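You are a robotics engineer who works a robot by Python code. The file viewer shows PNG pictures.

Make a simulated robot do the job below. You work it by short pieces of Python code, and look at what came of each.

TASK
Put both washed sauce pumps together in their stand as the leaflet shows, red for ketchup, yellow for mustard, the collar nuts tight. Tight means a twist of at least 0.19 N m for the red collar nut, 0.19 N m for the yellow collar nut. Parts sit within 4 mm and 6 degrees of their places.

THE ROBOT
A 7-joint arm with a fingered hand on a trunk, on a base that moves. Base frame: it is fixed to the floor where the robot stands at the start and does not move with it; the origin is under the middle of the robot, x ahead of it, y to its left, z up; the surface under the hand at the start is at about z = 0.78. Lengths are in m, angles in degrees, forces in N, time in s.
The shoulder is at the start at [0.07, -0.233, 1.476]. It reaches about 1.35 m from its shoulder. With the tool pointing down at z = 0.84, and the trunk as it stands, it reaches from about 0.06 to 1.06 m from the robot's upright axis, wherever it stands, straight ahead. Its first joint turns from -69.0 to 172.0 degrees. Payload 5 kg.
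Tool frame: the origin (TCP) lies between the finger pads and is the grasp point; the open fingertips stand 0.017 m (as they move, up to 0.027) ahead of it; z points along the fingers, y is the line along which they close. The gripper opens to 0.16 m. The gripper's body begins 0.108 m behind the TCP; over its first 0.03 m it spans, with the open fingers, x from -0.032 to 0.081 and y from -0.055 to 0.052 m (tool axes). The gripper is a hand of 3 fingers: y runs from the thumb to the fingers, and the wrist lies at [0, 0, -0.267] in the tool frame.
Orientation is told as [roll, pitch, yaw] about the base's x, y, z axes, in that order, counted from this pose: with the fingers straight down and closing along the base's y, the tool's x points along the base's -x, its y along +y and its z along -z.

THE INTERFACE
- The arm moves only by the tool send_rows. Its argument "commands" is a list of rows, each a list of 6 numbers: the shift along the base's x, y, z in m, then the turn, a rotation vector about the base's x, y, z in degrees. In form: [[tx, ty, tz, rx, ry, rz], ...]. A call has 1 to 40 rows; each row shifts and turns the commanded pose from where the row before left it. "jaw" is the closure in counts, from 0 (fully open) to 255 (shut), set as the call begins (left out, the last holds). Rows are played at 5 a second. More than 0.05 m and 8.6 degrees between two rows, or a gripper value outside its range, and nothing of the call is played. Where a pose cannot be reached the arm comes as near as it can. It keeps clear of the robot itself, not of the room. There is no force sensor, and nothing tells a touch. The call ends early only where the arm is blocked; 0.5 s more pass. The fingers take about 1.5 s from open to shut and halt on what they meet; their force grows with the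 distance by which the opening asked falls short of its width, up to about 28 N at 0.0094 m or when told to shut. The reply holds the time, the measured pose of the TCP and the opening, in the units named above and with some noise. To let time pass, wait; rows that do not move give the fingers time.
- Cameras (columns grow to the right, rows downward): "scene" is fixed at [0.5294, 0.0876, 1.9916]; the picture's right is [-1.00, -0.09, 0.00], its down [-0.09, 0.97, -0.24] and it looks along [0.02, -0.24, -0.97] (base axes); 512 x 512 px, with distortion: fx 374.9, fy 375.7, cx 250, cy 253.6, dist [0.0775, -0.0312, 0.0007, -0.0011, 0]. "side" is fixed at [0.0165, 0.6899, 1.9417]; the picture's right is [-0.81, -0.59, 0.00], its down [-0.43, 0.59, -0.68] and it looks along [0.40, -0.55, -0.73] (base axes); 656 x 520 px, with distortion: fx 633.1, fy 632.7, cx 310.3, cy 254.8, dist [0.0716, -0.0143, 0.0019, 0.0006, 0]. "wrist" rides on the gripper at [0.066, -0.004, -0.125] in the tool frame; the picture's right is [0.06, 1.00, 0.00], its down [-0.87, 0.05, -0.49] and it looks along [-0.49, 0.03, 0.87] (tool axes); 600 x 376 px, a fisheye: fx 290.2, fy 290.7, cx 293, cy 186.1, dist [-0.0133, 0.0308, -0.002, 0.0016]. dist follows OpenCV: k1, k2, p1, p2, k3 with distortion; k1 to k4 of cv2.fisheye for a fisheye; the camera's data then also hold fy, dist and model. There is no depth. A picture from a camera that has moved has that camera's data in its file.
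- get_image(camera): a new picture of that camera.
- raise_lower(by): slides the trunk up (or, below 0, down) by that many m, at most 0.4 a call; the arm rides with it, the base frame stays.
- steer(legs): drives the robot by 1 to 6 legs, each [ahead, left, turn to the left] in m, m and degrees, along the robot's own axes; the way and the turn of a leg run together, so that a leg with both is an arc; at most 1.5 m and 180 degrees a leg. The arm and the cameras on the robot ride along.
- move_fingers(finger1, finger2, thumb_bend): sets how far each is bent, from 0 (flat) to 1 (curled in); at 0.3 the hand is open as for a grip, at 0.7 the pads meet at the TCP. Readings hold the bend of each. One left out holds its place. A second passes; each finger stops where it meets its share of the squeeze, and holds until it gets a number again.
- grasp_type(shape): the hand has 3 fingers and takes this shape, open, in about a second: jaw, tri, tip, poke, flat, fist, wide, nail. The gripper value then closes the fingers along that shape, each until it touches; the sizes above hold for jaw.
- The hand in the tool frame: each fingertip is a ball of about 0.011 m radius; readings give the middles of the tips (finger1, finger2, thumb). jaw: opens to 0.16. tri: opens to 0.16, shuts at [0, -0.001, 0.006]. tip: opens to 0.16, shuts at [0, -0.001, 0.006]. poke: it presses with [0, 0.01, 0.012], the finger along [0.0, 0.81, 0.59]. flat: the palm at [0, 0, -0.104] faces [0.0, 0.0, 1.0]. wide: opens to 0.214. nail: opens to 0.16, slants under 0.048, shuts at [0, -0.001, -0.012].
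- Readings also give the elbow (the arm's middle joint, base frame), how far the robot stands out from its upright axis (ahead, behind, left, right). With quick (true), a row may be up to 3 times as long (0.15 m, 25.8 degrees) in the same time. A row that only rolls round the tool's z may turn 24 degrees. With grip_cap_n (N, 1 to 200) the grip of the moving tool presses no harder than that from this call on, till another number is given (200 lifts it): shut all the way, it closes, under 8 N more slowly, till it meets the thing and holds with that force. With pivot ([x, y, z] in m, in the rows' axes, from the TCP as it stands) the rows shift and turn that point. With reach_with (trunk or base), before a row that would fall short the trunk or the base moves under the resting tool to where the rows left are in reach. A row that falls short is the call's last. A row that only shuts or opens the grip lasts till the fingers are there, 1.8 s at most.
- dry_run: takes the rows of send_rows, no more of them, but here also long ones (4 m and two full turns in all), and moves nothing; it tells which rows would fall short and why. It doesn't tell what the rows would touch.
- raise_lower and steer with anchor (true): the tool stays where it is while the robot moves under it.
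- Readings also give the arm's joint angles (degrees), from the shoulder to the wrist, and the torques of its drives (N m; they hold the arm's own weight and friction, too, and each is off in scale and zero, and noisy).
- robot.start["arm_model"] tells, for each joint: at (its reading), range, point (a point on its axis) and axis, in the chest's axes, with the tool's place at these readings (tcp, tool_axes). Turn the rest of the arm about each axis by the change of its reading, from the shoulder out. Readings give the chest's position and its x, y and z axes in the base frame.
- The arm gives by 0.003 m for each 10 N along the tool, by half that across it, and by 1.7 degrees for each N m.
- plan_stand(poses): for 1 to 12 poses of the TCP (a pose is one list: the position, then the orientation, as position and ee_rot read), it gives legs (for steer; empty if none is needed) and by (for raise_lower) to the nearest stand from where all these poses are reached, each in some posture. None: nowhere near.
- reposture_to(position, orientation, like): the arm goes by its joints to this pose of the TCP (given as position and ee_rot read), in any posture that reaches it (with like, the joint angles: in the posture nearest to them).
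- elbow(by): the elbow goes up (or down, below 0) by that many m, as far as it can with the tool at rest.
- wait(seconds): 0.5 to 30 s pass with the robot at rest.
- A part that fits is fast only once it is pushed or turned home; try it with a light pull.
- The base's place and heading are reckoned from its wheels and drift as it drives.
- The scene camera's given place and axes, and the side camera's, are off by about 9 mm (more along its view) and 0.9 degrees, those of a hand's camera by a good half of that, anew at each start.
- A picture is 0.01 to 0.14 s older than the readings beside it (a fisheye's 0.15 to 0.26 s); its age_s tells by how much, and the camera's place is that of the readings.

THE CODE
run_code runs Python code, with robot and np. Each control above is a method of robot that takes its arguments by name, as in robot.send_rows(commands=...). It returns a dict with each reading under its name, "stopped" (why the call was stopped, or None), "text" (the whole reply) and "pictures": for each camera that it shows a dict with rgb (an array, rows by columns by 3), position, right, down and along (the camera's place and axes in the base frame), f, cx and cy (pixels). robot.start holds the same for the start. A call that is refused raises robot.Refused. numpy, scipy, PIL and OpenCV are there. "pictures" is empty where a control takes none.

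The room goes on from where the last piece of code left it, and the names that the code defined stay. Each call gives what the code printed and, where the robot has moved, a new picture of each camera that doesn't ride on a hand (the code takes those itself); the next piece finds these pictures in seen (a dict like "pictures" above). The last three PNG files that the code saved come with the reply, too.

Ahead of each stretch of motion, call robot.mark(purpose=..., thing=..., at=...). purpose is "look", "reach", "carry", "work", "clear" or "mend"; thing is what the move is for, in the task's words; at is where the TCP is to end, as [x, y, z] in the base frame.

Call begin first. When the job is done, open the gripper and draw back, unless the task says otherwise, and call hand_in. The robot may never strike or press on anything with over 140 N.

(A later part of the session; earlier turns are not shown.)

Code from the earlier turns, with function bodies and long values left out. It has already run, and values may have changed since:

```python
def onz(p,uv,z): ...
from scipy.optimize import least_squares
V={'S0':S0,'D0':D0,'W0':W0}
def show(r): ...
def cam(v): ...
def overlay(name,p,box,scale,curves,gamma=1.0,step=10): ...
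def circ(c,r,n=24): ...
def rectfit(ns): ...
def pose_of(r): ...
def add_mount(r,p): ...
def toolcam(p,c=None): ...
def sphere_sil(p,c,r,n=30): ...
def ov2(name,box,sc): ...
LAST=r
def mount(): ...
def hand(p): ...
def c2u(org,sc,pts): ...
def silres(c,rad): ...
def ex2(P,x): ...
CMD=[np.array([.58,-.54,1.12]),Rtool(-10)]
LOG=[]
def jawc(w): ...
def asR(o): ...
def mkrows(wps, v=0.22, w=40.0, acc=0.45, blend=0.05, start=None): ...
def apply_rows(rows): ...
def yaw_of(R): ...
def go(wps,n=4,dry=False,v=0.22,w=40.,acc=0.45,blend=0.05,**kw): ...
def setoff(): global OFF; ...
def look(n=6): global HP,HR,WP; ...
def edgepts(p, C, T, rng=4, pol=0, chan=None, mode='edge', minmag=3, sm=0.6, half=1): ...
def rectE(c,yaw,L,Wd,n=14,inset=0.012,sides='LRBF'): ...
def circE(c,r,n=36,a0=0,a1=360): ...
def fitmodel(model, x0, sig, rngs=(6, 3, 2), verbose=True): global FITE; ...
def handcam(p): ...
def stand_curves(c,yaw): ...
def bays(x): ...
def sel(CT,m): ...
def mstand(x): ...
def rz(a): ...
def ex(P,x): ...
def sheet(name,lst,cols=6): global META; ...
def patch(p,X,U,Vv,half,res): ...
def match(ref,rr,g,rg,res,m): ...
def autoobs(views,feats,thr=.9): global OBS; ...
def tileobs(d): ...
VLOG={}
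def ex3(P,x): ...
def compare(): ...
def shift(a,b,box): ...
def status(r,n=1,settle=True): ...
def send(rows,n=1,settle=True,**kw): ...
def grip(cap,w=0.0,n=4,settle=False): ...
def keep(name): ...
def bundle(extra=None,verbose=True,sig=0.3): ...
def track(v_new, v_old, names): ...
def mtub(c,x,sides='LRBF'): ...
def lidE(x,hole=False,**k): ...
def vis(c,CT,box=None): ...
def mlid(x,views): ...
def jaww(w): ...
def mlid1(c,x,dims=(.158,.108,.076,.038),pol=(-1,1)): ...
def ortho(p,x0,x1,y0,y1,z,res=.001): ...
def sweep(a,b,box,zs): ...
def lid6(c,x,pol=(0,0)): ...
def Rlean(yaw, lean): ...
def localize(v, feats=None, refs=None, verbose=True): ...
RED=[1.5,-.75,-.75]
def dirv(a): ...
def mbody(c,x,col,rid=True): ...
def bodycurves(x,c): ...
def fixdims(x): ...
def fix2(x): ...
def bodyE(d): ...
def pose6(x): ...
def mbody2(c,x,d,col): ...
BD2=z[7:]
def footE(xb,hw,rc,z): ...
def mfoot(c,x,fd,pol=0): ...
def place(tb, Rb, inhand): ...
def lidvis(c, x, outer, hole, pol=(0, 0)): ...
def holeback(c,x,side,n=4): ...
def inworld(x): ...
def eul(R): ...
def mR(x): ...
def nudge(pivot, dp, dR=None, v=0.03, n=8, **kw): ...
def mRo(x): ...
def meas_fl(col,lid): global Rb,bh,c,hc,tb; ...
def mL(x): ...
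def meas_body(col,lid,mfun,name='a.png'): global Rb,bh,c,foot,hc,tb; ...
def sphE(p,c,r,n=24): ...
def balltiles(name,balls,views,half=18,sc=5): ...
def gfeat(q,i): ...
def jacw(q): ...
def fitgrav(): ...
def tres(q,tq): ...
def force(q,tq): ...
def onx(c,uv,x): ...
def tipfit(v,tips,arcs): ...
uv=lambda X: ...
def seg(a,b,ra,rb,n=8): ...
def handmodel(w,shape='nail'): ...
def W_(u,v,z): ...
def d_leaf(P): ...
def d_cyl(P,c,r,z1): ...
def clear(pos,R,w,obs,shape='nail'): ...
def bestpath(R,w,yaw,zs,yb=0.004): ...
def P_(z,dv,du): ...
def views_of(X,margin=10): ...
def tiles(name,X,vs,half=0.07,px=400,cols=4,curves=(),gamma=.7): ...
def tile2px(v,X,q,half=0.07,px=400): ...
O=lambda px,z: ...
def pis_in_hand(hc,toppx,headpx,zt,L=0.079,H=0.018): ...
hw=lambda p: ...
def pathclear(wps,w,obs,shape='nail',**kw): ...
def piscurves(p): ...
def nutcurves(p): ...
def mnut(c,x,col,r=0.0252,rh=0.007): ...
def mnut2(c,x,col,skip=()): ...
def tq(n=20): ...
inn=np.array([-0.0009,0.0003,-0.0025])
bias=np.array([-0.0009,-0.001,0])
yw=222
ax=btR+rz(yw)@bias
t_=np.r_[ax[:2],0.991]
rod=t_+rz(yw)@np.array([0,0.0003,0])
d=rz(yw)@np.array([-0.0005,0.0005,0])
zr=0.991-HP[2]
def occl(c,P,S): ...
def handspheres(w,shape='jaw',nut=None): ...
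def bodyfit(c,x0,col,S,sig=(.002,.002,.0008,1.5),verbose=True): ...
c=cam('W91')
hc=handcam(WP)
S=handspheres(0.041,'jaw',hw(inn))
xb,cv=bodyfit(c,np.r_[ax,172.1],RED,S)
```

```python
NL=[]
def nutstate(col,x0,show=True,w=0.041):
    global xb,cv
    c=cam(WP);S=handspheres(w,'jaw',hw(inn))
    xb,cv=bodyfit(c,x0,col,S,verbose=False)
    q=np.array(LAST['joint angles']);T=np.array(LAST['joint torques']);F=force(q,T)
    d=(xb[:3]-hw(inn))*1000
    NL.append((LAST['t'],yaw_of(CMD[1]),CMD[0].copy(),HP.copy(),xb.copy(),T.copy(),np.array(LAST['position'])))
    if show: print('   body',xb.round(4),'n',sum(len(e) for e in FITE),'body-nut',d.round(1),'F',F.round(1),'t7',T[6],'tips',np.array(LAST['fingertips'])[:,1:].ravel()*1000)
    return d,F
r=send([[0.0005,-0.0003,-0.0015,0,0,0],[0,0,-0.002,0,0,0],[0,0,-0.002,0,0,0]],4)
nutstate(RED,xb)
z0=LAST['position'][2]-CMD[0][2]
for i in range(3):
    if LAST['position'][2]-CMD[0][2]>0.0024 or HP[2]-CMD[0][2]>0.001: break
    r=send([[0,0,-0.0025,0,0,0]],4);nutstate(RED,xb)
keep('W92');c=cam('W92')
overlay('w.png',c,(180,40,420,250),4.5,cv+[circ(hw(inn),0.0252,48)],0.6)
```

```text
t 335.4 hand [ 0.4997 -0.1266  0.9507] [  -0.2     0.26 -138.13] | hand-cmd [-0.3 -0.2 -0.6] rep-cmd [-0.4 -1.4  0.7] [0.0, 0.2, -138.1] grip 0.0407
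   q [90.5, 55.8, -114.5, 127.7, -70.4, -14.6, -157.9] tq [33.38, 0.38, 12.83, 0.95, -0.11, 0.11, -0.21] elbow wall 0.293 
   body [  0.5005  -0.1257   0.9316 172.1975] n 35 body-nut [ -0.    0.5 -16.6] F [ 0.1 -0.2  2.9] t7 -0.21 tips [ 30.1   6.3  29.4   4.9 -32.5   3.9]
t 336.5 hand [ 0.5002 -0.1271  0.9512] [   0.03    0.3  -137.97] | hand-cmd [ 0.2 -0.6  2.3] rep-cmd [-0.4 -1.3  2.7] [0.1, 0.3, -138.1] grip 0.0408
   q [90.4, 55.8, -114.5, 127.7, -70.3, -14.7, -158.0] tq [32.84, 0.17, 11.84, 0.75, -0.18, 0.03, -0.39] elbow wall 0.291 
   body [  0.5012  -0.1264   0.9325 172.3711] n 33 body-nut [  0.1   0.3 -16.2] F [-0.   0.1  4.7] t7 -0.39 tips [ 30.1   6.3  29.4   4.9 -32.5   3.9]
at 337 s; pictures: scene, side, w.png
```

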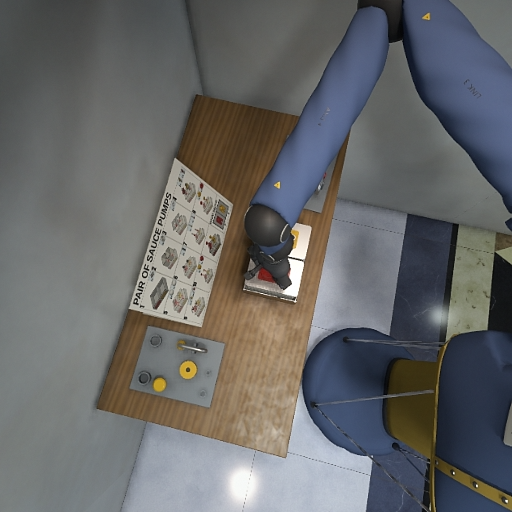

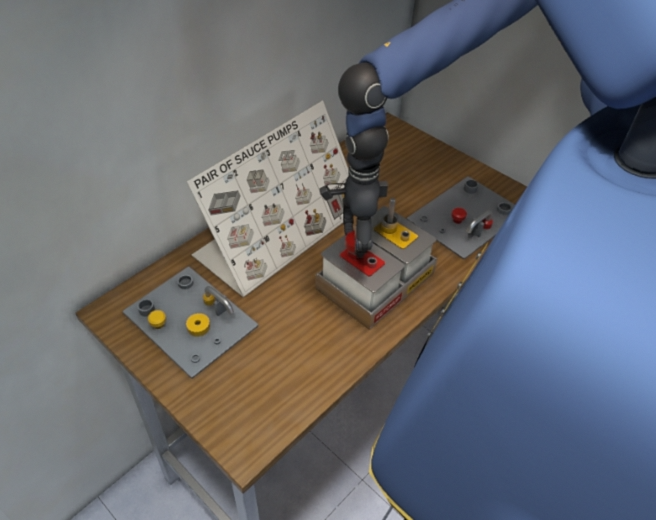

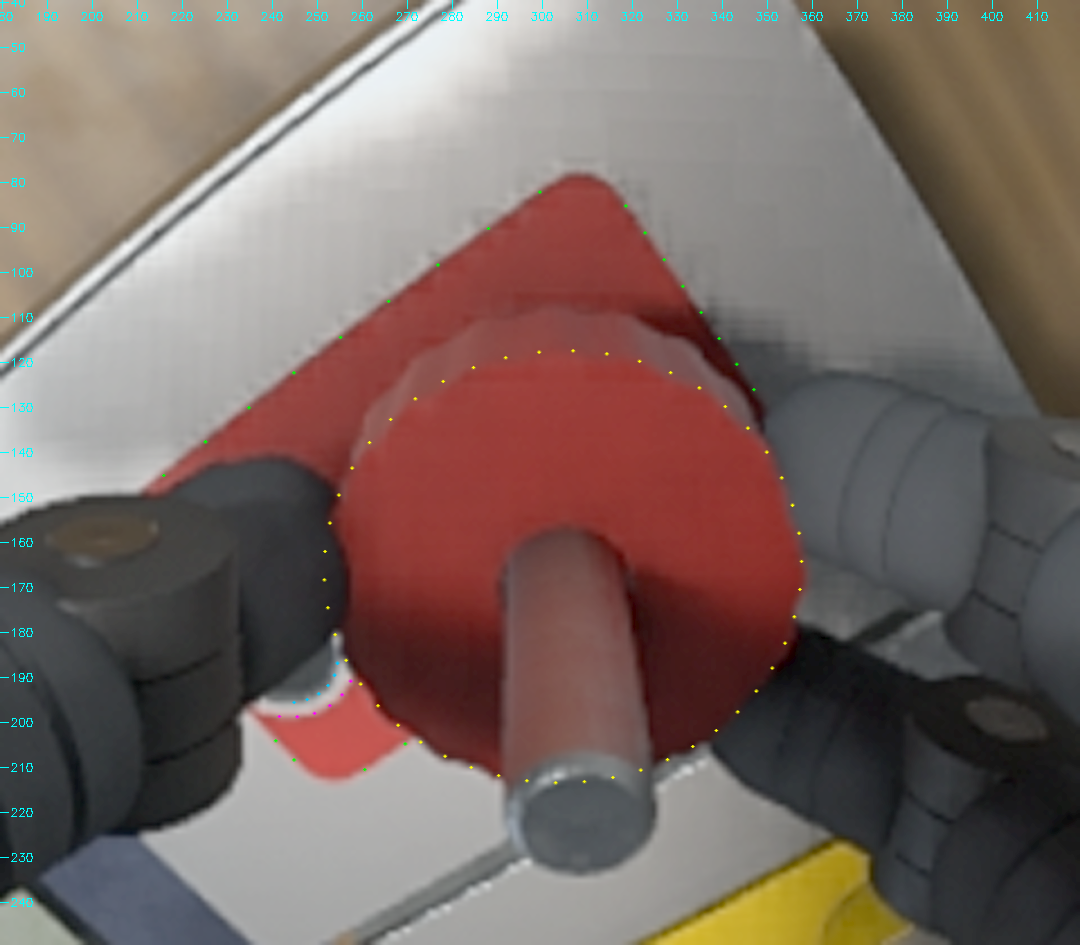

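```python
ECC=np.array([0,0.0011,0])
def turnrows(deg,dz,shift=(0,0),step=8.4,ecc=None):
    ecc=ECC if ecc is None else ecc
    n=int(np.ceil(abs(deg)/step));y0=yaw_of(CMD[1]);rows=[]
    for i in range(n):
        a0=y0+deg*i/n;a1=y0+deg*(i+1)/n;dp=-(rz(a1)-rz(a0))@ecc+np.r_[shift,dz]/n
        rows.append(np.r_[dp,0,0,deg/n])
    return np.array(rows)
robot.mark(purpose="work",thing="red collar nut",at=[0.5,-0.127,0.941])
r=send(turnrows(-90,-0.001),4);nutstate(RED,xb)
keep('W93');c=cam('W93')
overlay('w.png',c,(180,40,420,250),4.5,cv+[circ(hw(inn),0.0252,48)],0.6)
```

```text
t 339.6 hand [ 0.5012 -0.1276  0.9481] [ -0.23   0.02 132.21] | hand-cmd [-0.4 -1.1  0.2] rep-cmd [-1.  -0.6  2.8] [-0.1, -0.2, 132.2] grip 0.0411
   q [87.9, 56.2, -111.2, 127.1, -72.1, -14.7, -68.7] tq [31.2, 2.81, 9.28, -1.63, -0.96, -0.21, -0.31] elbow wall 0.291 
   body [  0.5018  -0.1284   0.931  170.4658] n 28 body-nut [  0.3   0.  -14.6] F [-0.4  3.   9.6] t7 -0.31 tips [ 30.1   6.3  29.4   4.9 -32.5   3.9]
at 340 s; pictures: scene, side, w.png
```

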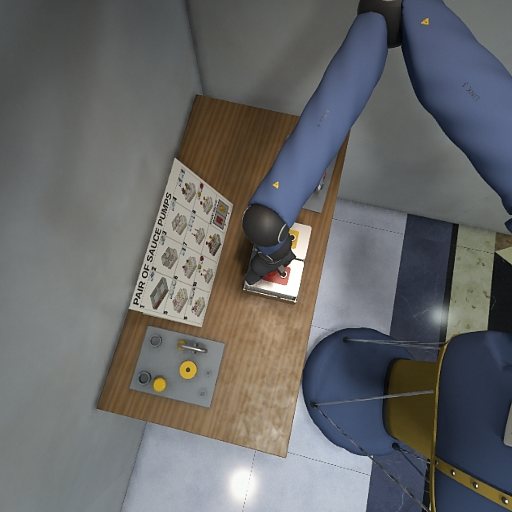

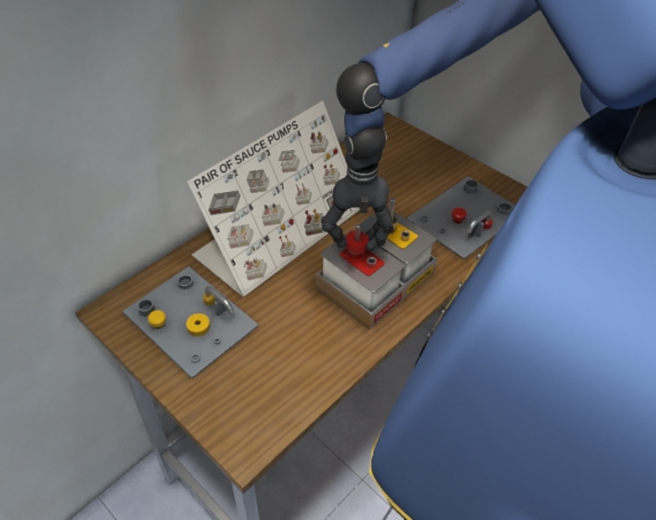

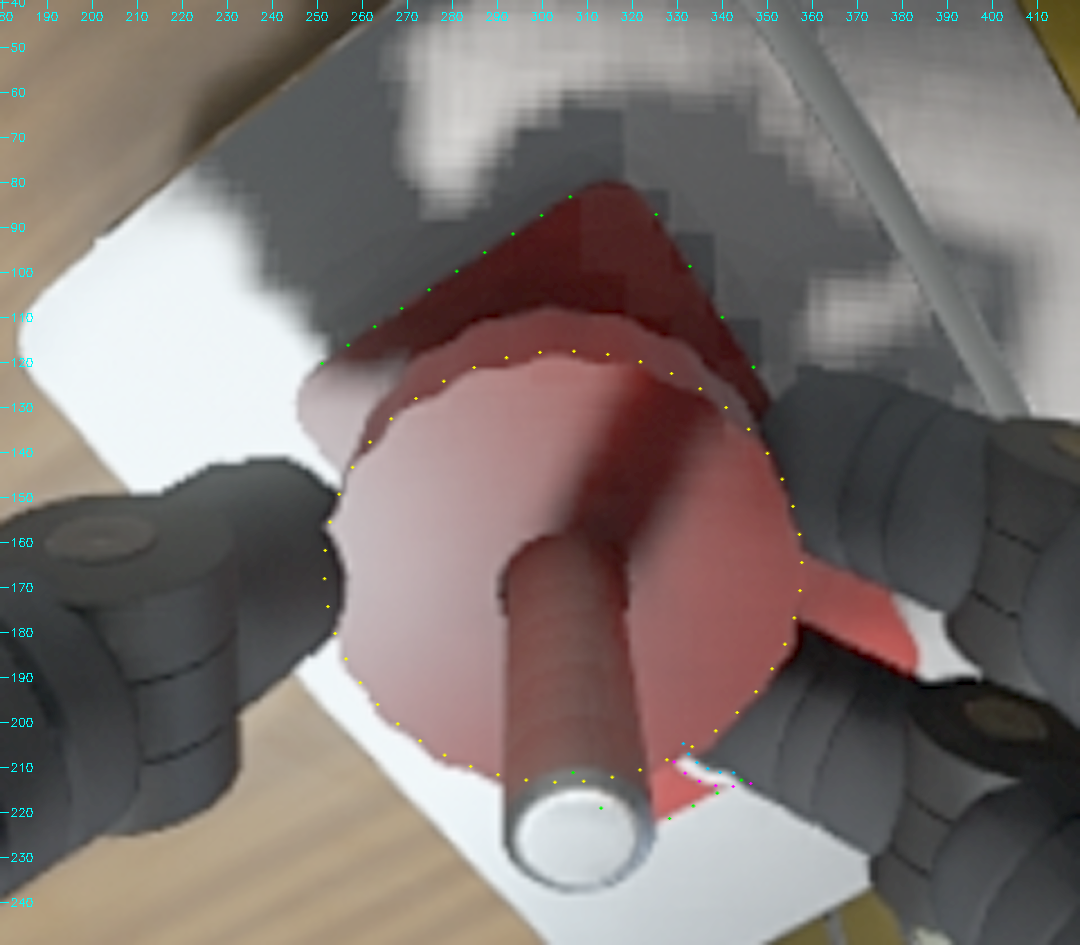

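```python
def rodtop(hc,z0):
    # height of the rod's end in the hand frame, from its silhouette (far edge), axis taken at the nut's middle
    def model(x):
        CT=circE([inn[0]+0.0003,x[1],x[0]-0.0012],0.0058,16,-70,70);return [(hc,CT[0],CT[1],dict(pol=0,minmag=3))]
    return fitmodel(model,[z0,inn[1]],[.003,.001],rngs=(4,2),verbose=False)
def nutz(hc,col):
    def model(x):
        a=np.arange(72)*5;near=(a>135)&(a<225);CT=sel(circE([inn[0],x[1],x[0]],0.0252,72),near)
        return [(hc,CT[0],CT[1],dict(pol=-1,minmag=2))]
    return fitmodel(model,[inn[2],inn[1]],[.002,.001],rngs=(3,2),verbose=False)
for v in ('W91','W92','W93'):
    h=handcam(V[v]);print(v,rodtop(h,0.991-VLOG[v][0][2]+0.001),nutz(h,RED))
for k in range(2):
    r=send(turnrows(-115,-0.0009),4);nutstate(RED,xb)
    keep('W9%d'%(4+k));h=handcam(WP);print(rodtop(h,0.991-HP[2]),nutz(h,RED))
    if abs(LAST['joint torques'][6]+0.31)>0.16: break
c=cam(WP)
overlay('w.png',c,(180,40,420,250),4.5,cv+[circ(hw(inn),0.0252,48)],0.6)
```

```text
W91 [0.0335 0.0013] [-0.002   0.0026]
W92 [0.0391 0.0006] [-0.0031  0.0012]
W93 [0.0416 0.0002] [0.0007 0.0001]
t 343.3 hand [ 0.4998 -0.1295  0.9471] [ 0.18 -0.34 17.4 ] | hand-cmd [-1.3 -1.2  0.2] rep-cmd [ 0.7 -1.3  1.8] [0.2, -0.4, 17.4] grip 0.0413
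   q [84.0, 57.3, -106.5, 126.9, -74.2, -15.7, 45.2] tq [27.74, 3.48, 9.59, 1.19, -0.73, 0.63, -0.33] elbow wall 0.284 
   body [  0.4988  -0.1292   0.9316 170.0888] n 70 body-nut [ -0.1   0.3 -13. ] F [2.4 0.8 9.5] t7 -0.33 tips [ 30.1   6.3  29.4   4.9 -32.5   3.9]
[ 0.0451 -0.0016] [-0.0031  0.0015]
t 346.9 hand [ 0.4978 -0.128   0.9463] [ -0.22   0.15 -97.62] | hand-cmd [-1.9 -0.9  0.3] rep-cmd [-1.3 -1.1  2. ] [0.0, 0.1, -97.6] grip 0.042
   q [85.1, 56.8, -107.9, 127.2, -74.0, -15.4, 160.9] tq [32.24, 1.68, 13.09, -0.32, 0.41, -0.57, -0.31] elbow wall 0.286 
   body [  0.4983  -0.127    0.9318 169.2266] n 45 body-nut [  0.1   0.1 -12.1] F [-2.9 -0.4  6.8] t7 -0.31 tips [ 30.1   6.3  29.4   4.9 -32.5   3.9]
[ 0.0437 -0.0007] [-0.0025  0.0003]
at 347 s; pictures: scene, side, w.png
```

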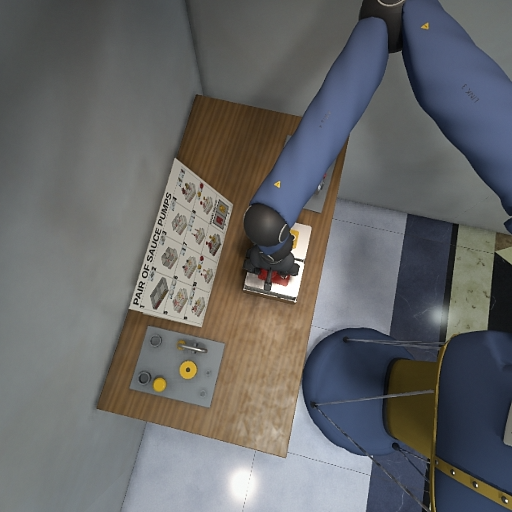

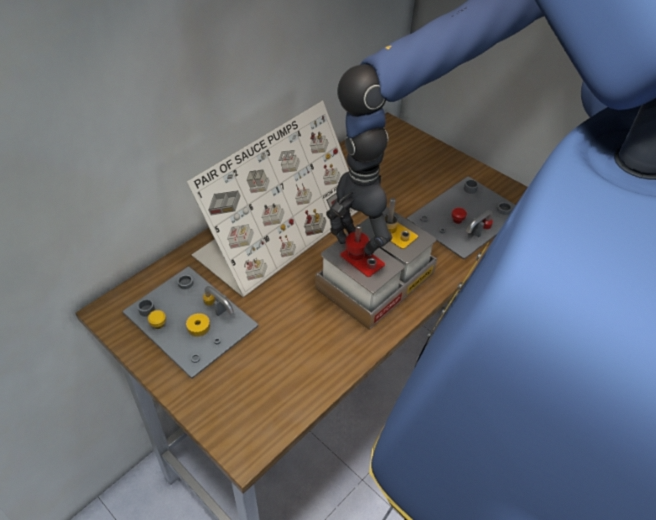

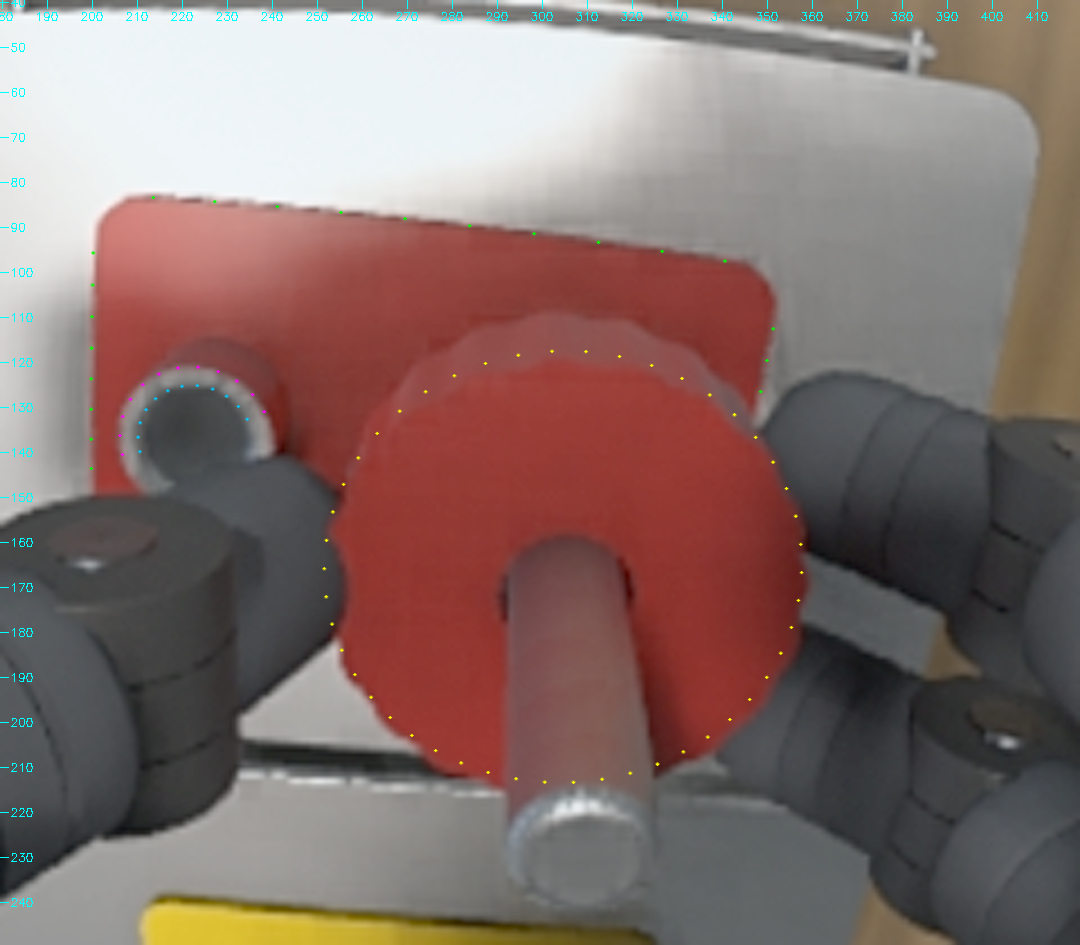

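```python
def unwind(deg,dz=0.,shift=(0,0),w=0.060,n=6):
    k=int(np.ceil(abs(deg)/23.5))+1;wts=np.r_[0.5,np.ones(k-2),0.5];wts*=deg/wts.sum()
    rows=[[0]*6]+[[0,0,0,0,0,a] for a in wts]
    if abs(dz)>1e-5 or np.abs(shift).max()>1e-5: rows.append([shift[0],shift[1],dz,0,0,0])
    return send(rows,n,jaw=jawc(w))
def nutfit(hc,col,x0):
    def model(x):
        a=np.arange(72)*5;CT=circE(x,0.0252,72);near=(a>115)&(a<245);far=~near&~((a<30)|(a>330))
        return [(hc,*sel(CT,far),dict(pol=-1,minmag=2,chan=col)),(hc,*sel(CT,near),dict(pol=0,minmag=2))]
    return fitmodel(model,x0,[.002,.002,.002],rngs=(4,3,2),verbose=False)
y0=yaw_of(CMD[1])
sh=(-(rz(222)-rz(y0))@ECC)[:2]
r=unwind(222-y0,0,(0,0))
keep('W96');c=cam('W96');hc=handcam(WP)
xh=nutfit(hc,RED,[-0.001,0,0.001]);print('nut in hand',xh,'world',hw(xh))
S=handspheres(0.06,'jaw',hw(xh));xb,cv=bodyfit(c,xb,RED,S);print('nut top over barrel top',(hw(xh)-xb[:3])*1000)
overlay('w.png',c,(180,40,420,250),4.5,cv+[circ(hw(xh),0.0252,48)],0.6)
```

```text
t 352.1 hand [ 0.4985 -0.1267  0.9444] [  -0.41   -0.06 -137.6 ] | hand-cmd [-1.1  0.4 -1.6] rep-cmd [-0.2 -0.4 -0.4] [-0.3, -0.2, -137.7] grip 0.0606
   q [93.3, 54.3, -119.9, 127.0, -66.8, -14.4, -158.5] tq [35.37, -1.3, 13.22, 1.2, -0.05, 0.08, -0.29] elbow wall 0.303 
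nut in hand [-0.0001 -0.0006  0.0026] world [ 0.4982 -0.1261  0.9471]
fit [  0.4982  -0.1256   0.9333 169.3795] n [23, 9, 14] med res 0.11 sd [0.0001 0.0001 0.0002 0.1258]
nut top over barrel top [-0.0047 -0.5915 13.7903]
at 352 s; pictures: scene, side, w.png
```

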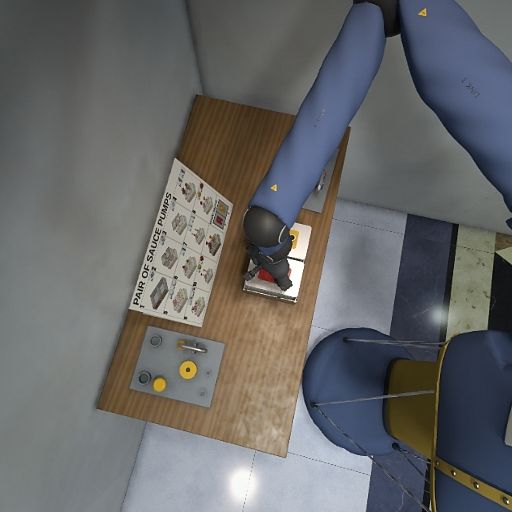

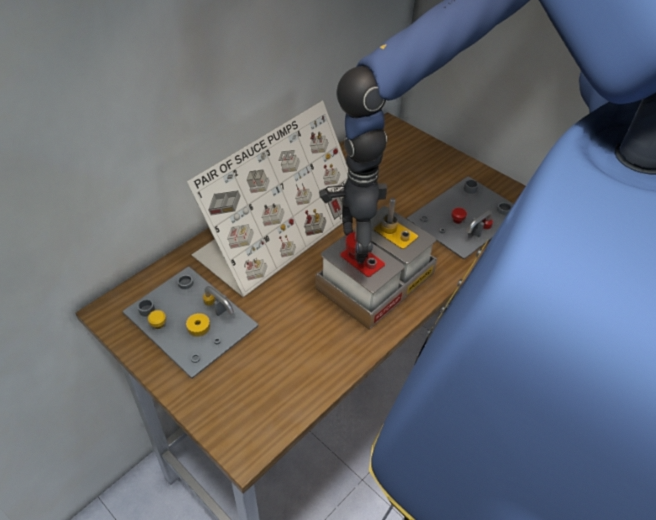

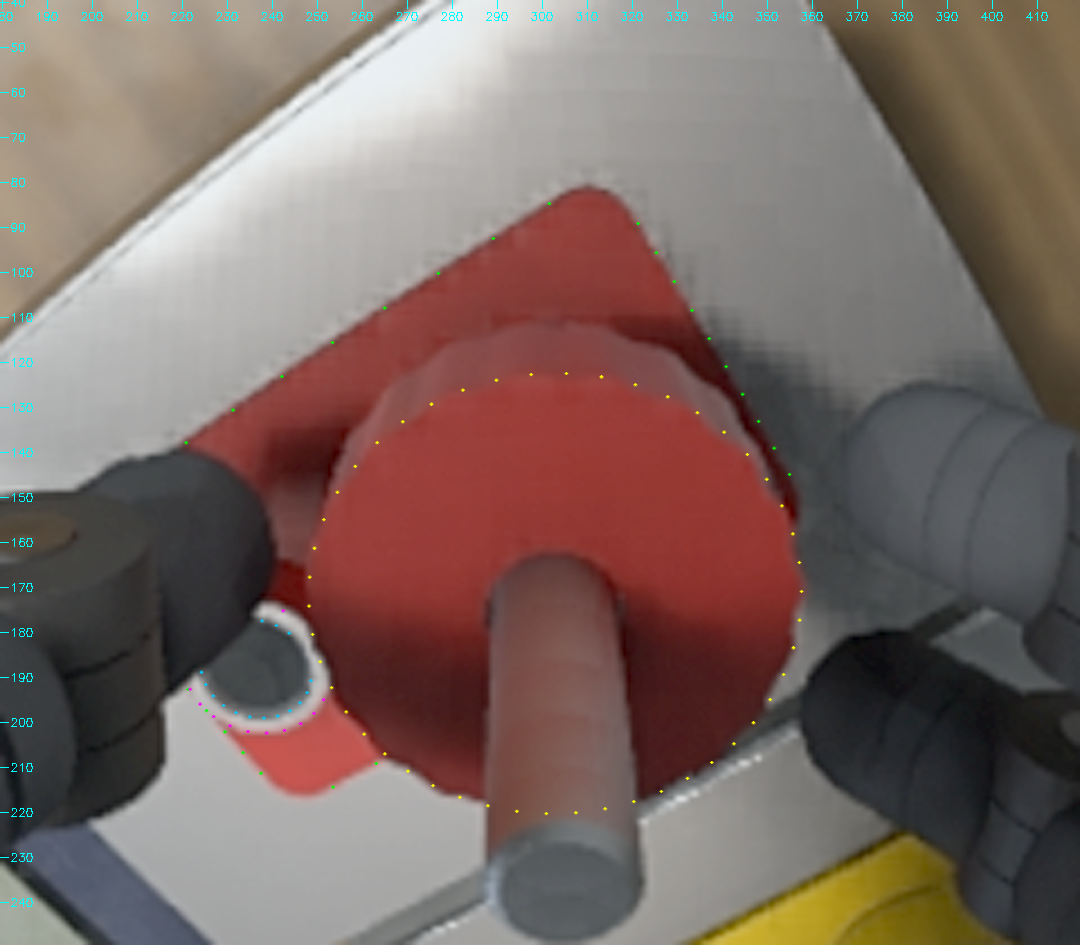

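```python
def stroke(col,deg,nseg,cap,feed,name,x_in,stop=0.15,close=True):
    global inn,ECC
    inn=np.array(x_in);ECC=np.r_[(inn-bias)[:2],0]
    if close:
        r=send([[0]*6],1,settle=False,jaw=255,grip_cap_n=cap)
    for k in range(nseg):
        r=send(turnrows(deg/nseg,feed/nseg),4,settle=False if False else True);d,F=nutstate(col,xb)
        xh=nutfit(handcam(WP),col,inn);print('   nut in hand',(xh*1000).round(1),'over barrel %.1f'%((hw(xh)-xb[:3])[2]*1000))
        keep(name+'_%d'%k)
        if abs(LAST['joint torques'][6]+0.31)>stop: print('twist');break
    c=cam(WP);overlay('w.png',c,(180,40,420,250),4.5,cv+[circ(hw(xh),0.0252,48)],0.6)
stroke(RED,-321,3,7,-0.0028,'W97',xh)
```

```text
t 353.6 hand [ 0.4987 -0.1267  0.9443] [  -0.38   -0.07 -137.6 ] | hand-cmd [-1.   0.3 -1.8] rep-cmd [-0.2 -0.4 -0.6] [-0.2, -0.2, -137.7] grip 0.0422
   q [93.3, 54.3, -120.0, 127.0, -66.8, -14.4, -158.5] tq [35.1, -1.31, 13.93, 1.5, 0.26, 0.36, -0.32] elbow wall 0.303 
t 357.2 hand [ 0.4984 -0.1302  0.9416] [ -0.1   -0.   115.27] | hand-cmd [-1.6 -1.8 -3.5] rep-cmd [-1.2  1.  -0.6] [0.0, -0.2, 115.3] grip 0.0428
   q [90.0, 55.5, -115.5, 126.9, -69.2, -15.2, -52.0] tq [35.7, 0.46, 13.01, 0.75, -0.77, -0.05, -0.2] elbow wall 0.296 
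   body [  0.4999  -0.13     0.9323 168.049 ] n 16 body-nut [  0.9   0.1 -11.9] F [ 0.1  2.  -1. ] t7 -0.2 tips [ 28.6   6.3  29.6   5.4 -34.9   4.8]
   nut in hand [ 0.2 -1.1  2.9] over barrel 12.2
t 360.8 hand [ 0.4968 -0.1281  0.941 ] [-0.06  0.16  8.27] | hand-cmd [-1.8  0.2 -3.2] rep-cmd [ 0.4 -0.2 -1.8] [0.0, 0.0, 8.2] grip 0.0406
   q [85.4, 56.3, -110.4, 126.5, -71.8, -16.5, 54.5] tq [33.01, 3.0, 11.35, 1.71, -1.37, 0.54, -0.33] elbow wall 0.290 
   body [  0.497   -0.1282   0.932  168.8897] n 70 body-nut [  0.2   0.6 -11.7] F [2.9 2.5 0.4] t7 -0.33 tips [ 29.4   6.5  30.4   7.2 -33.9   4.6]
   nut in hand [ 0.7 -0.1  2.6] over barrel 11.6
t 364.2 hand [ 0.4973 -0.1263  0.9394] [ -0.01   0.28 -98.73] | hand-cmd [-1.8  0.7 -3.9] rep-cmd [-1.3 -0.4 -1.2] [0.0, 0.2, -98.8] grip 0.0412
   q [82.8, 56.8, -106.8, 126.6, -73.6, -16.9, 161.3] tq [34.12, 2.69, 14.82, 2.35, 0.68, 0.43, -0.37] elbow wall 0.288 
   body [  0.4968  -0.1264   0.9307 169.0257] n 41 body-nut [  0.1  -0.2 -11.3] F [-0.  -2.6 -0.9] t7 -0.37 tips [ 29.7   5.9  30.6   6.3 -33.9   4.6]
   nut in hand [ 0.6 -0.3  2.7] over barrel 11.4
at 364 s; pictures: scene, side, w.png
```

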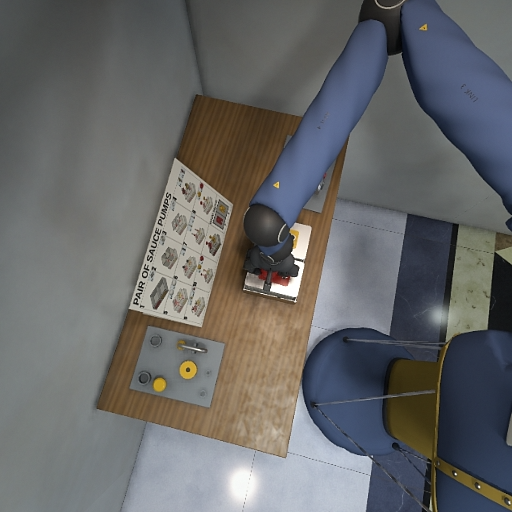

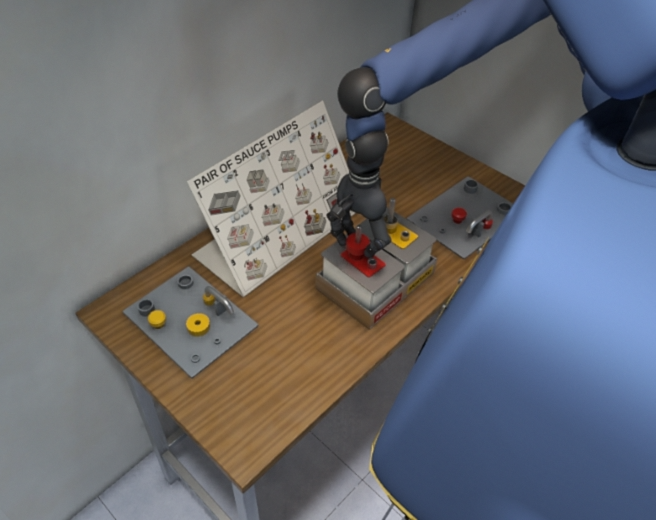

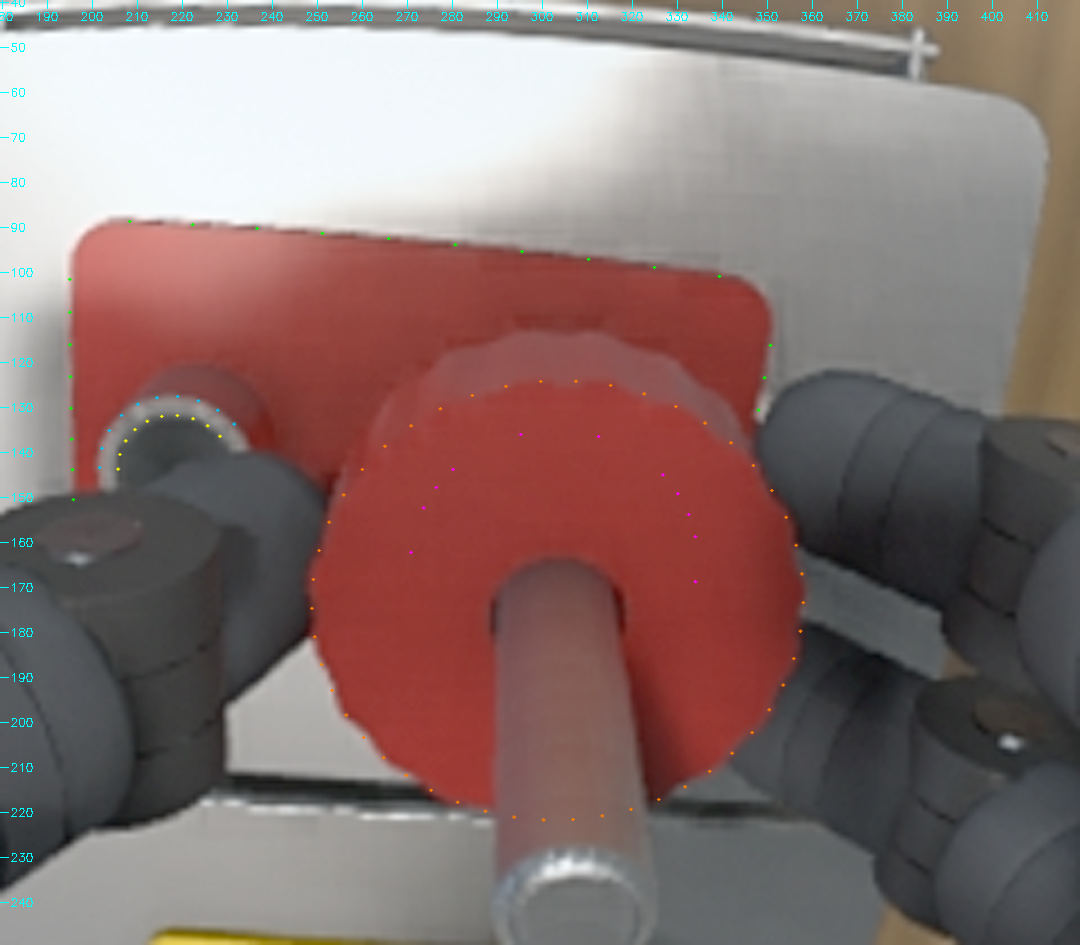

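```python
def rewind(col,dz,y1=222):
    global xb,cv
    r=unwind(y1-yaw_of(CMD[1]),dz)
    c=cam(WP);hc=handcam(WP);xh=nutfit(hc,col,inn-[0,0,dz])
    S=handspheres(0.06,'jaw',hw(xh));xb,cv=bodyfit(c,xb,col,S,verbose=False)
    print('   nut in hand',(xh*1000).round(1),'over barrel %.1f'%((hw(xh)-xb[:3])[2]*1000),'body',xb.round(4))
    return xh
xh=rewind(RED,0.0012);keep('W98')
assert np.linalg.norm(xh[:2])<0.0025 and -0.002<xh[2]<0.003
stroke(RED,-321,2,7,-0.0027,'W99',xh)
```

```text
t 369.6 hand [ 0.4976 -0.1268  0.9413] [  -0.39   -0.02 -137.79] | hand-cmd [-1.5  0.3 -3.1] rep-cmd [-1.4 -0.3 -1.9] [-0.1, -0.1, -137.8] grip 0.0589
   q [91.2, 54.5, -118.6, 126.4, -67.0, -15.5, -158.9] tq [35.64, -0.2, 13.17, 0.94, -0.2, 0.22, -0.33] elbow wall 0.302 
   nut in hand [ 0.5 -0.1  2.1] over barrel 11.3 body [  0.4971  -0.1266   0.9321 169.1768]
t 371.1 hand [ 0.4974 -0.1266  0.9411] [  -0.42   -0.03 -137.85] | hand-cmd [-1.7  0.4 -3.3] rep-cmd [-1.6 -0.  -2.1] [-0.1, -0.1, -137.9] grip 0.0403
   q [91.2, 54.5, -118.6, 126.4, -66.9, -15.5, -158.9] tq [36.43, 0.64, 13.58, 0.0, -0.28, -0.24, -0.39] elbow wall 0.302 
t 376.1 hand [ 0.4993 -0.1309  0.9376] [ 0.08  0.02 61.56] | hand-cmd [ 0.6 -0.6 -5.5] rep-cmd [ 0.4  0.6 -2.9] [0.2, 0.1, 61.6] grip 0.0396
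   q [87.2, 56.1, -112.6, 126.3, -70.4, -15.8, 0.8] tq [33.2, 2.89, 11.03, 0.91, -1.35, -0.16, -0.19] elbow wall 0.293 
   body [  0.4997  -0.1295   0.9298 168.8175] n 21 body-nut [  0.1   1.1 -10. ] F [0.7 3.7 2.6] t7 -0.19 tips [ 29.4   5.8  30.9   7.2 -33.2   5. ]
   nut in hand [1.8 0.5 2.8] over barrel 10.7
t 380.9 hand [ 0.4969 -0.1275  0.9375] [  0.14   0.33 -98.9 ] | hand-cmd [-1.1 -0.3 -4.2] rep-cmd [-0.1 -0.5 -3.3] [0.1, 0.3, -99.0] grip 0.04
   q [82.4, 57.0, -106.6, 126.5, -73.5, -17.1, 161.2] tq [34.13, 4.47, 13.57, 1.22, -0.29, -0.18, -0.33] elbow wall 0.286 
   body [  0.4969  -0.1286   0.932  168.9401] n 37 body-nut [ 0.3 -0.7 -7.7] F [-0.7  0.8  0.2] t7 -0.33 tips [ 29.4   5.8  29.9   7.4 -33.2   5. ]
   nut in hand [1.4 0.4 3.5] over barrel 9.1
at 381 s; pictures: scene, side, w.png
```

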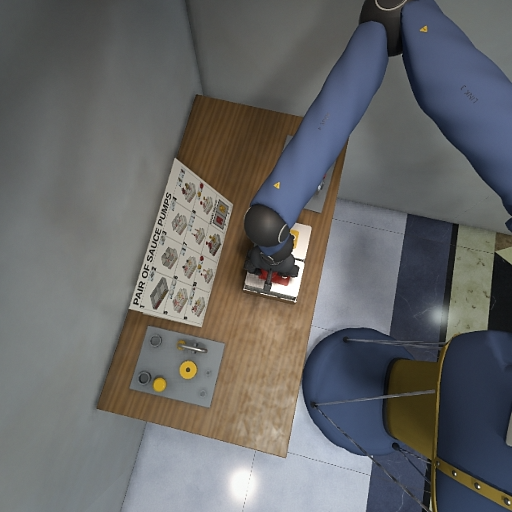

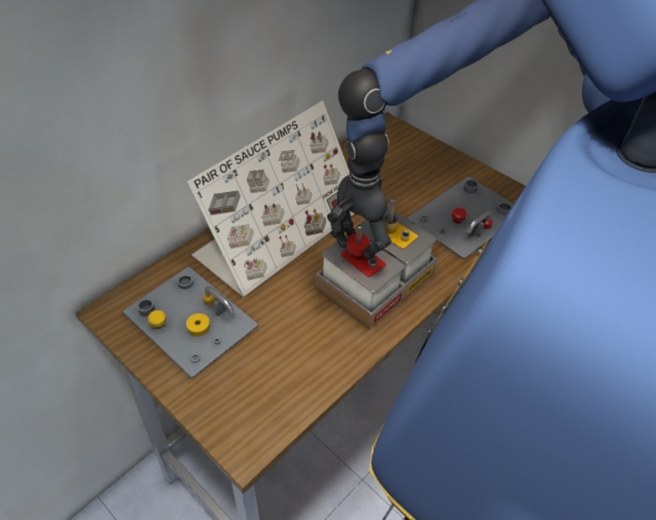

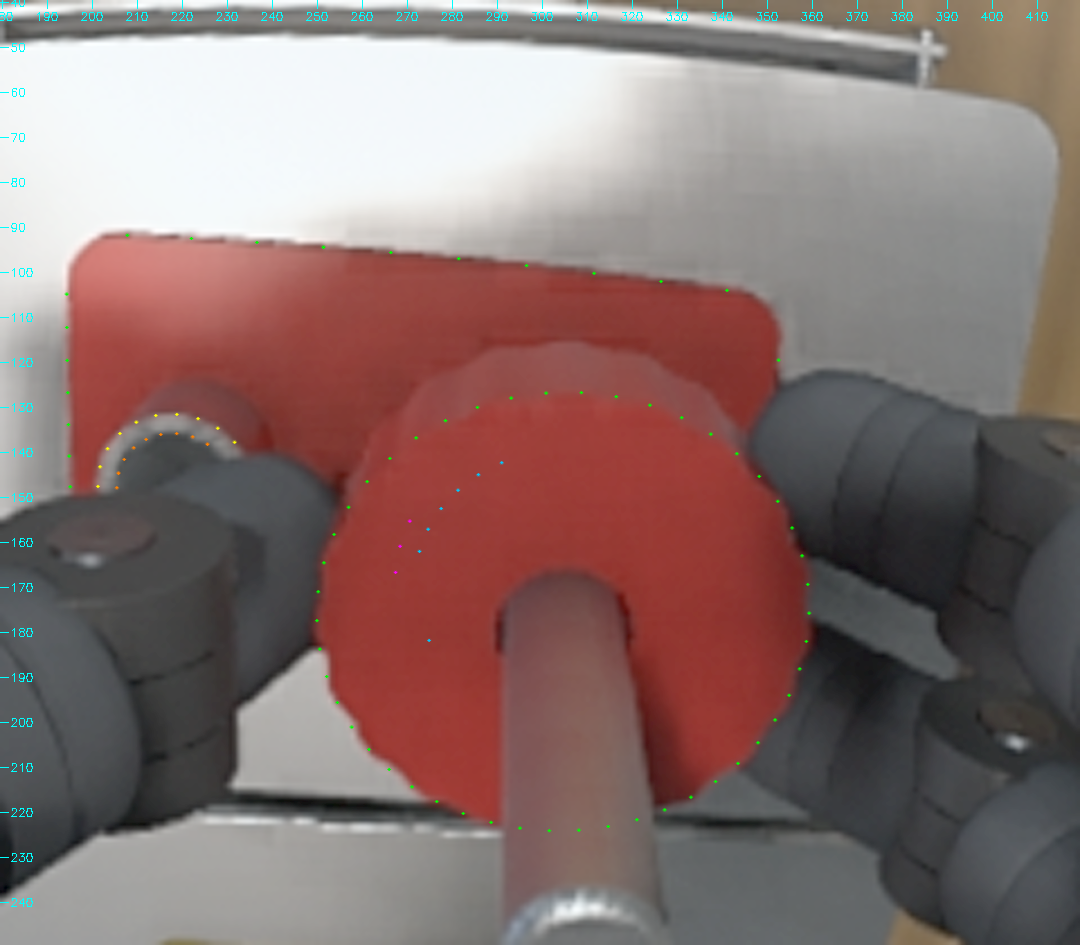

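```python
def unwind(deg,dz=0.,shift=(0,0),w=0.060,n=6):
    k=int(np.ceil(abs(deg)/23.5))+1;wts=np.r_[0.5,np.ones(k-2),0.5];wts*=deg/wts.sum()
    rows=[[0]*6,[shift[0],shift[1],dz,0,0,4]]+[[0,0,0,0,0,a*(deg-4)/deg] for a in wts]
    return send(rows,n,jaw=jawc(w))
inn=np.array([0.0008,0.0002,0.0033])
xh=rewind(RED,0.0048);keep('W100')
assert np.linalg.norm(xh[:2])<0.003 and -0.003<xh[2]<0.0005
stroke(RED,-321,4,7,-0.0022,'W101',xh)
```

```text
t 386.3 hand [ 0.4984 -0.1265  0.9416] [  -0.19    0.19 -137.88] | hand-cmd [ 0.4  0.7 -5. ] rep-cmd [-0.7  0.5 -4.4] [-0.1, 0.0, -137.9] grip 0.0587
   q [91.5, 54.8, -118.5, 126.8, -67.2, -15.4, -158.7] tq [35.38, -0.49, 13.31, 1.27, -0.09, 0.06, -0.24] elbow wall 0.300 
   nut in hand [ 0.4 -0.1 -0.6] over barrel 9.2 body [  0.498   -0.1265   0.9317 168.9204]
t 387.6 hand [ 0.4981 -0.1263  0.9414] [  -0.19    0.18 -137.87] | hand-cmd [ 0.2  0.8 -5.2] rep-cmd [-0.9  0.6 -4.6] [-0.1, 0.0, -137.9] grip 0.0402
   q [91.5, 54.8, -118.5, 126.8, -67.2, -15.4, -158.7] tq [35.54, -0.87, 13.74, 0.86, 0.04, -0.15, -0.5] elbow wall 0.300 
t 390.6 hand [ 0.4997 -0.1298  0.9411] [ -0.36  -0.08 141.52] | hand-cmd [ 0.5 -1.1 -4.9] rep-cmd [-0.1 -0.  -3.5] [-0.1, -0.2, 141.6] grip 0.0401
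   q [87.9, 55.8, -114.3, 126.2, -69.0, -16.1, -79.3] tq [34.75, 2.94, 12.17, 0.17, -1.35, -0.04, -0.27] elbow wall 0.293 
   body [  0.5     -0.1294   0.9326 168.9611] n 35 body-nut [ 0.6  0.2 -7.9] F [ 0.8  3.6 -0.3] t7 -0.27 tips [ 31.    5.9  28.7   6.4 -33.8   5.2]
   nut in hand [ 0.5 -0.1 -1. ] over barrel 7.5
t 393.6 hand [ 0.4952 -0.132   0.9397] [-0.05  0.17 61.73] | hand-cmd [-2.6 -1.7 -5.7] rep-cmd [-1.5 -1.  -2.8] [0.0, 0.1, 61.6] grip 0.0398
   q [85.0, 56.4, -110.5, 126.2, -71.6, -16.8, 0.6] tq [34.47, 1.14, 14.03, 2.41, 0.61, 0.43, -0.14] elbow wall 0.290 
   body [  0.4973  -0.1282   0.9312 168.5963] n 17 body-nut [ 1.9  3.4 -7.9] F [-0.1 -2.2 -0.4] t7 -0.14 tips [ 28.7   5.9  30.9   6.  -33.1   4.9]
   nut in hand [-0.4  0.  -0.2] over barrel 8.3
twist
at 394 s; pictures: scene, side, w.png
```

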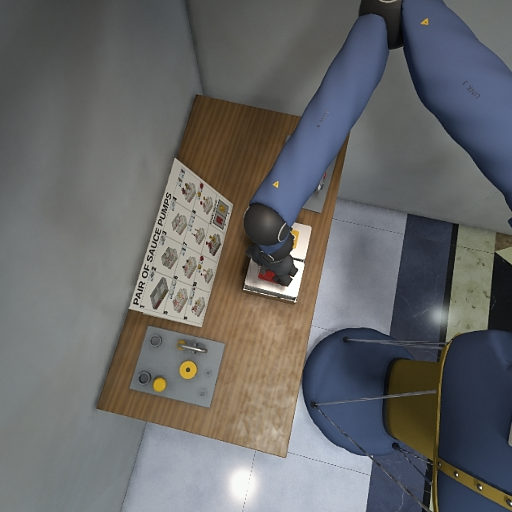

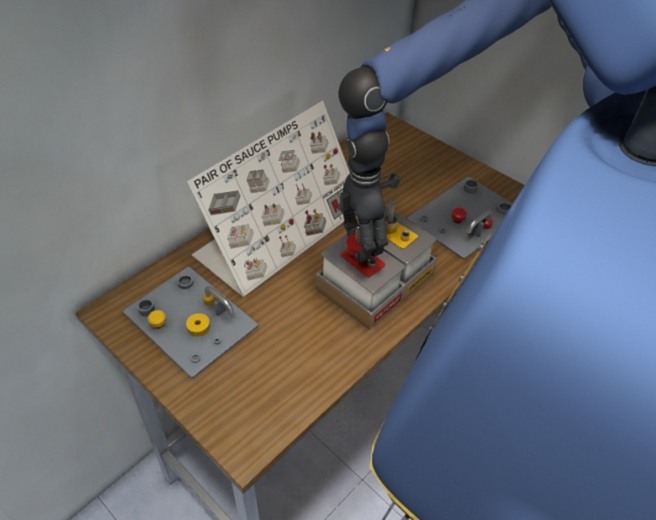

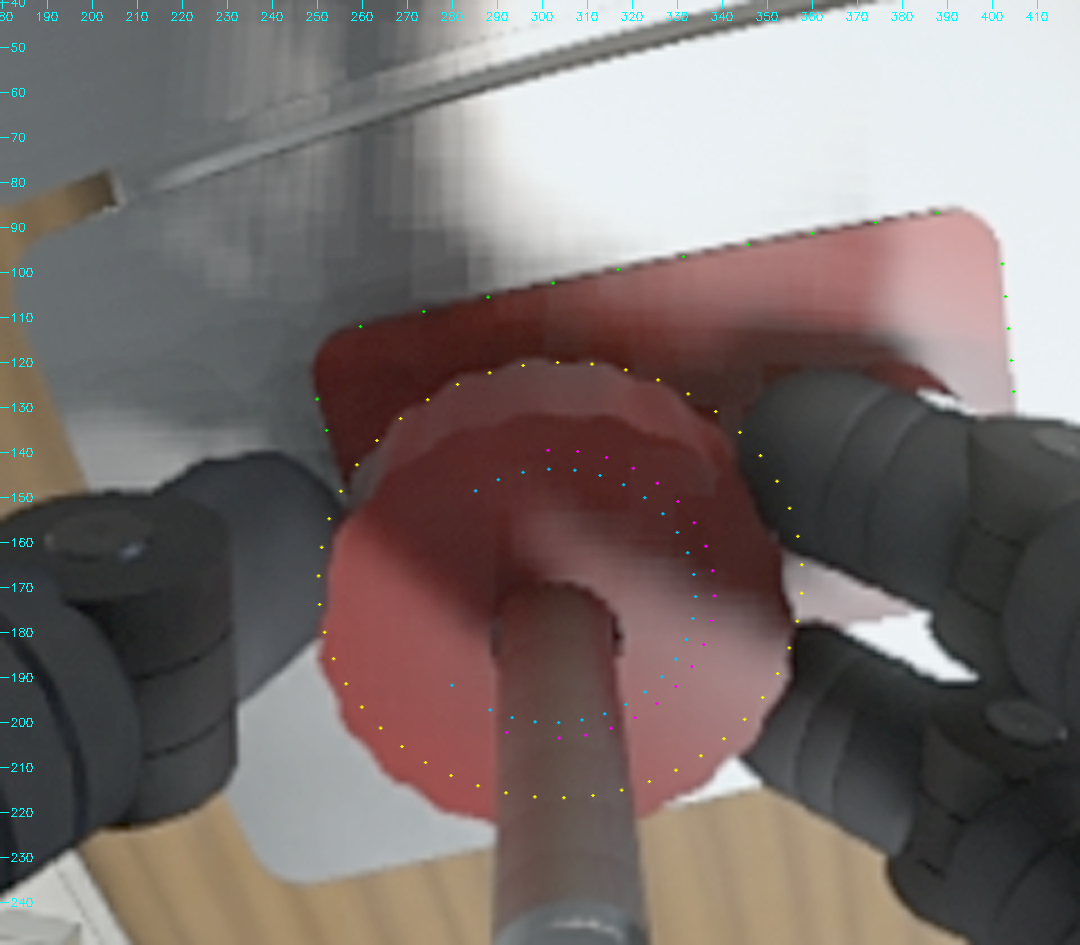

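```python
def tsample(n=6):
    T=[robot.wait(seconds=0.5)['joint torques'] for i in range(n)];T=np.array(T);print('t7',T[:,6],'mean %.3f'%T[:,6].mean());return T
T=tsample(6)
t7all=[l for l in LOG[-60:]];print(type(LOG[-1]),LOG[-1] if len(str(LOG[-1]))<600 else '')
look(8);keep('W102');hc=handcam(WP);c=cam(WP)
xh=nutfit(hc,RED,[0.005,-0.0005,0.0]);print(xh)
def flutes(hc,xh,col):
    # radial outline of the nut's top against angle (hand frame)
    CT=circE(xh,0.0252,360);out=np.full(360,np.nan)
    for o in (dict(pol=0,minmag=1.5),dict(pol=-1,minmag=2,chan=col)):
        e=edgepts(hc,CT[0],CT[1],2,half=0,**o);i=e[:,0].astype(int)
        P=np.array([np.array(onz(hc,u,xh[2])).reshape(-1) for u in e[:,1:3]]);rr=np.linalg.norm(P[:,:2]-xh[:2],axis=1)
        near=(i>120)&(i<240)
        m=near if 'chan' not in o else ~near
        out[i[m]]=rr[m]
    return out
def phase(rr,N):
    a=np.radians(np.arange(360));m=np.isfinite(rr);A=np.c_[np.ones(360),np.cos(a),np.sin(a),np.cos(2*a),np.sin(2*a),np.cos(N*a),np.sin(N*a)]
    s=least_squares(lambda k:(A[m]@k-rr[m]*1000)/.2,np.r_[25,np.zeros(6)],loss='soft_l1').x
    return np.hypot(s[5],s[6]),np.degrees(np.arctan2(s[6],s[5]))/N%(360/N)
rr=flutes(handcam(V['W87']),np.array([-0.0009,0.0003,-0.0025]),RED)
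print([(N,round(phase(rr,N)[0],3)) for N in range(14,30)])
overlay('w.png',hc,(220,90,400,250),6,[circ(xh,0.0252,48),circ(xh,0.007)],0.6)
```

```text
t7 [-0.24 -0.14 -0.21 -0.11 -0.11 -0.21] mean -0.170
<class 'dict'> {'cmd': array([ 0.4978, -0.1303,  0.9454]), 'cmdR': array([[-0.4772, -0.8788, -0.    ],
       [-0.8788,  0.4772,  0.    ],
       [-0.    ,  0.    , -1.    ]]), 'rep': array([ 0.4963, -0.1313,  0.9426]), 'rot': [0.0, 0.1, 61.6], 'hp': array([ 0.4952, -0.132 ,  0.9397]), 'hr': array([[-0.4736, -0.8807, -0.0007],
       [-0.8807,  0.4736, -0.003 ],
       [ 0.003 , -0.0008, -1.    ]]), 'q': [85.0, 56.4, -110.5, 126.2, -71.6, -16.8, 0.6], 'tq': [34.47, 1.14, 14.03, 2.41, 0.61, 0.43, -0.14]}
hand [ 0.4951 -0.1317  0.9397] [-0.04  0.16 61.75] hand-cmd [-2.7 -1.4 -5.7] age 0.249
[ 0.0051  0.0001 -0.0008]
[(14, np.float64(0.063)), (15, np.float64(0.093)), (16, np.float64(0.018)), (17, np.float64(0.008)), (18, np.float64(0.094)), (19, np.float64(0.038)), (20, np.float64(0.3)), (21, np.float64(0.011)), (22, np.float64(0.099)), (23, np.float64(0.049)), (24, np.float64(0.04)), (25, np.float64(0.036)), (26, np.float64(0.024)), (27, np.float64(0.033)), (28, np.float64(0.023)), (29, np.float64(0.023))]
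at 397 s; pictures: scene, side, w.png
```

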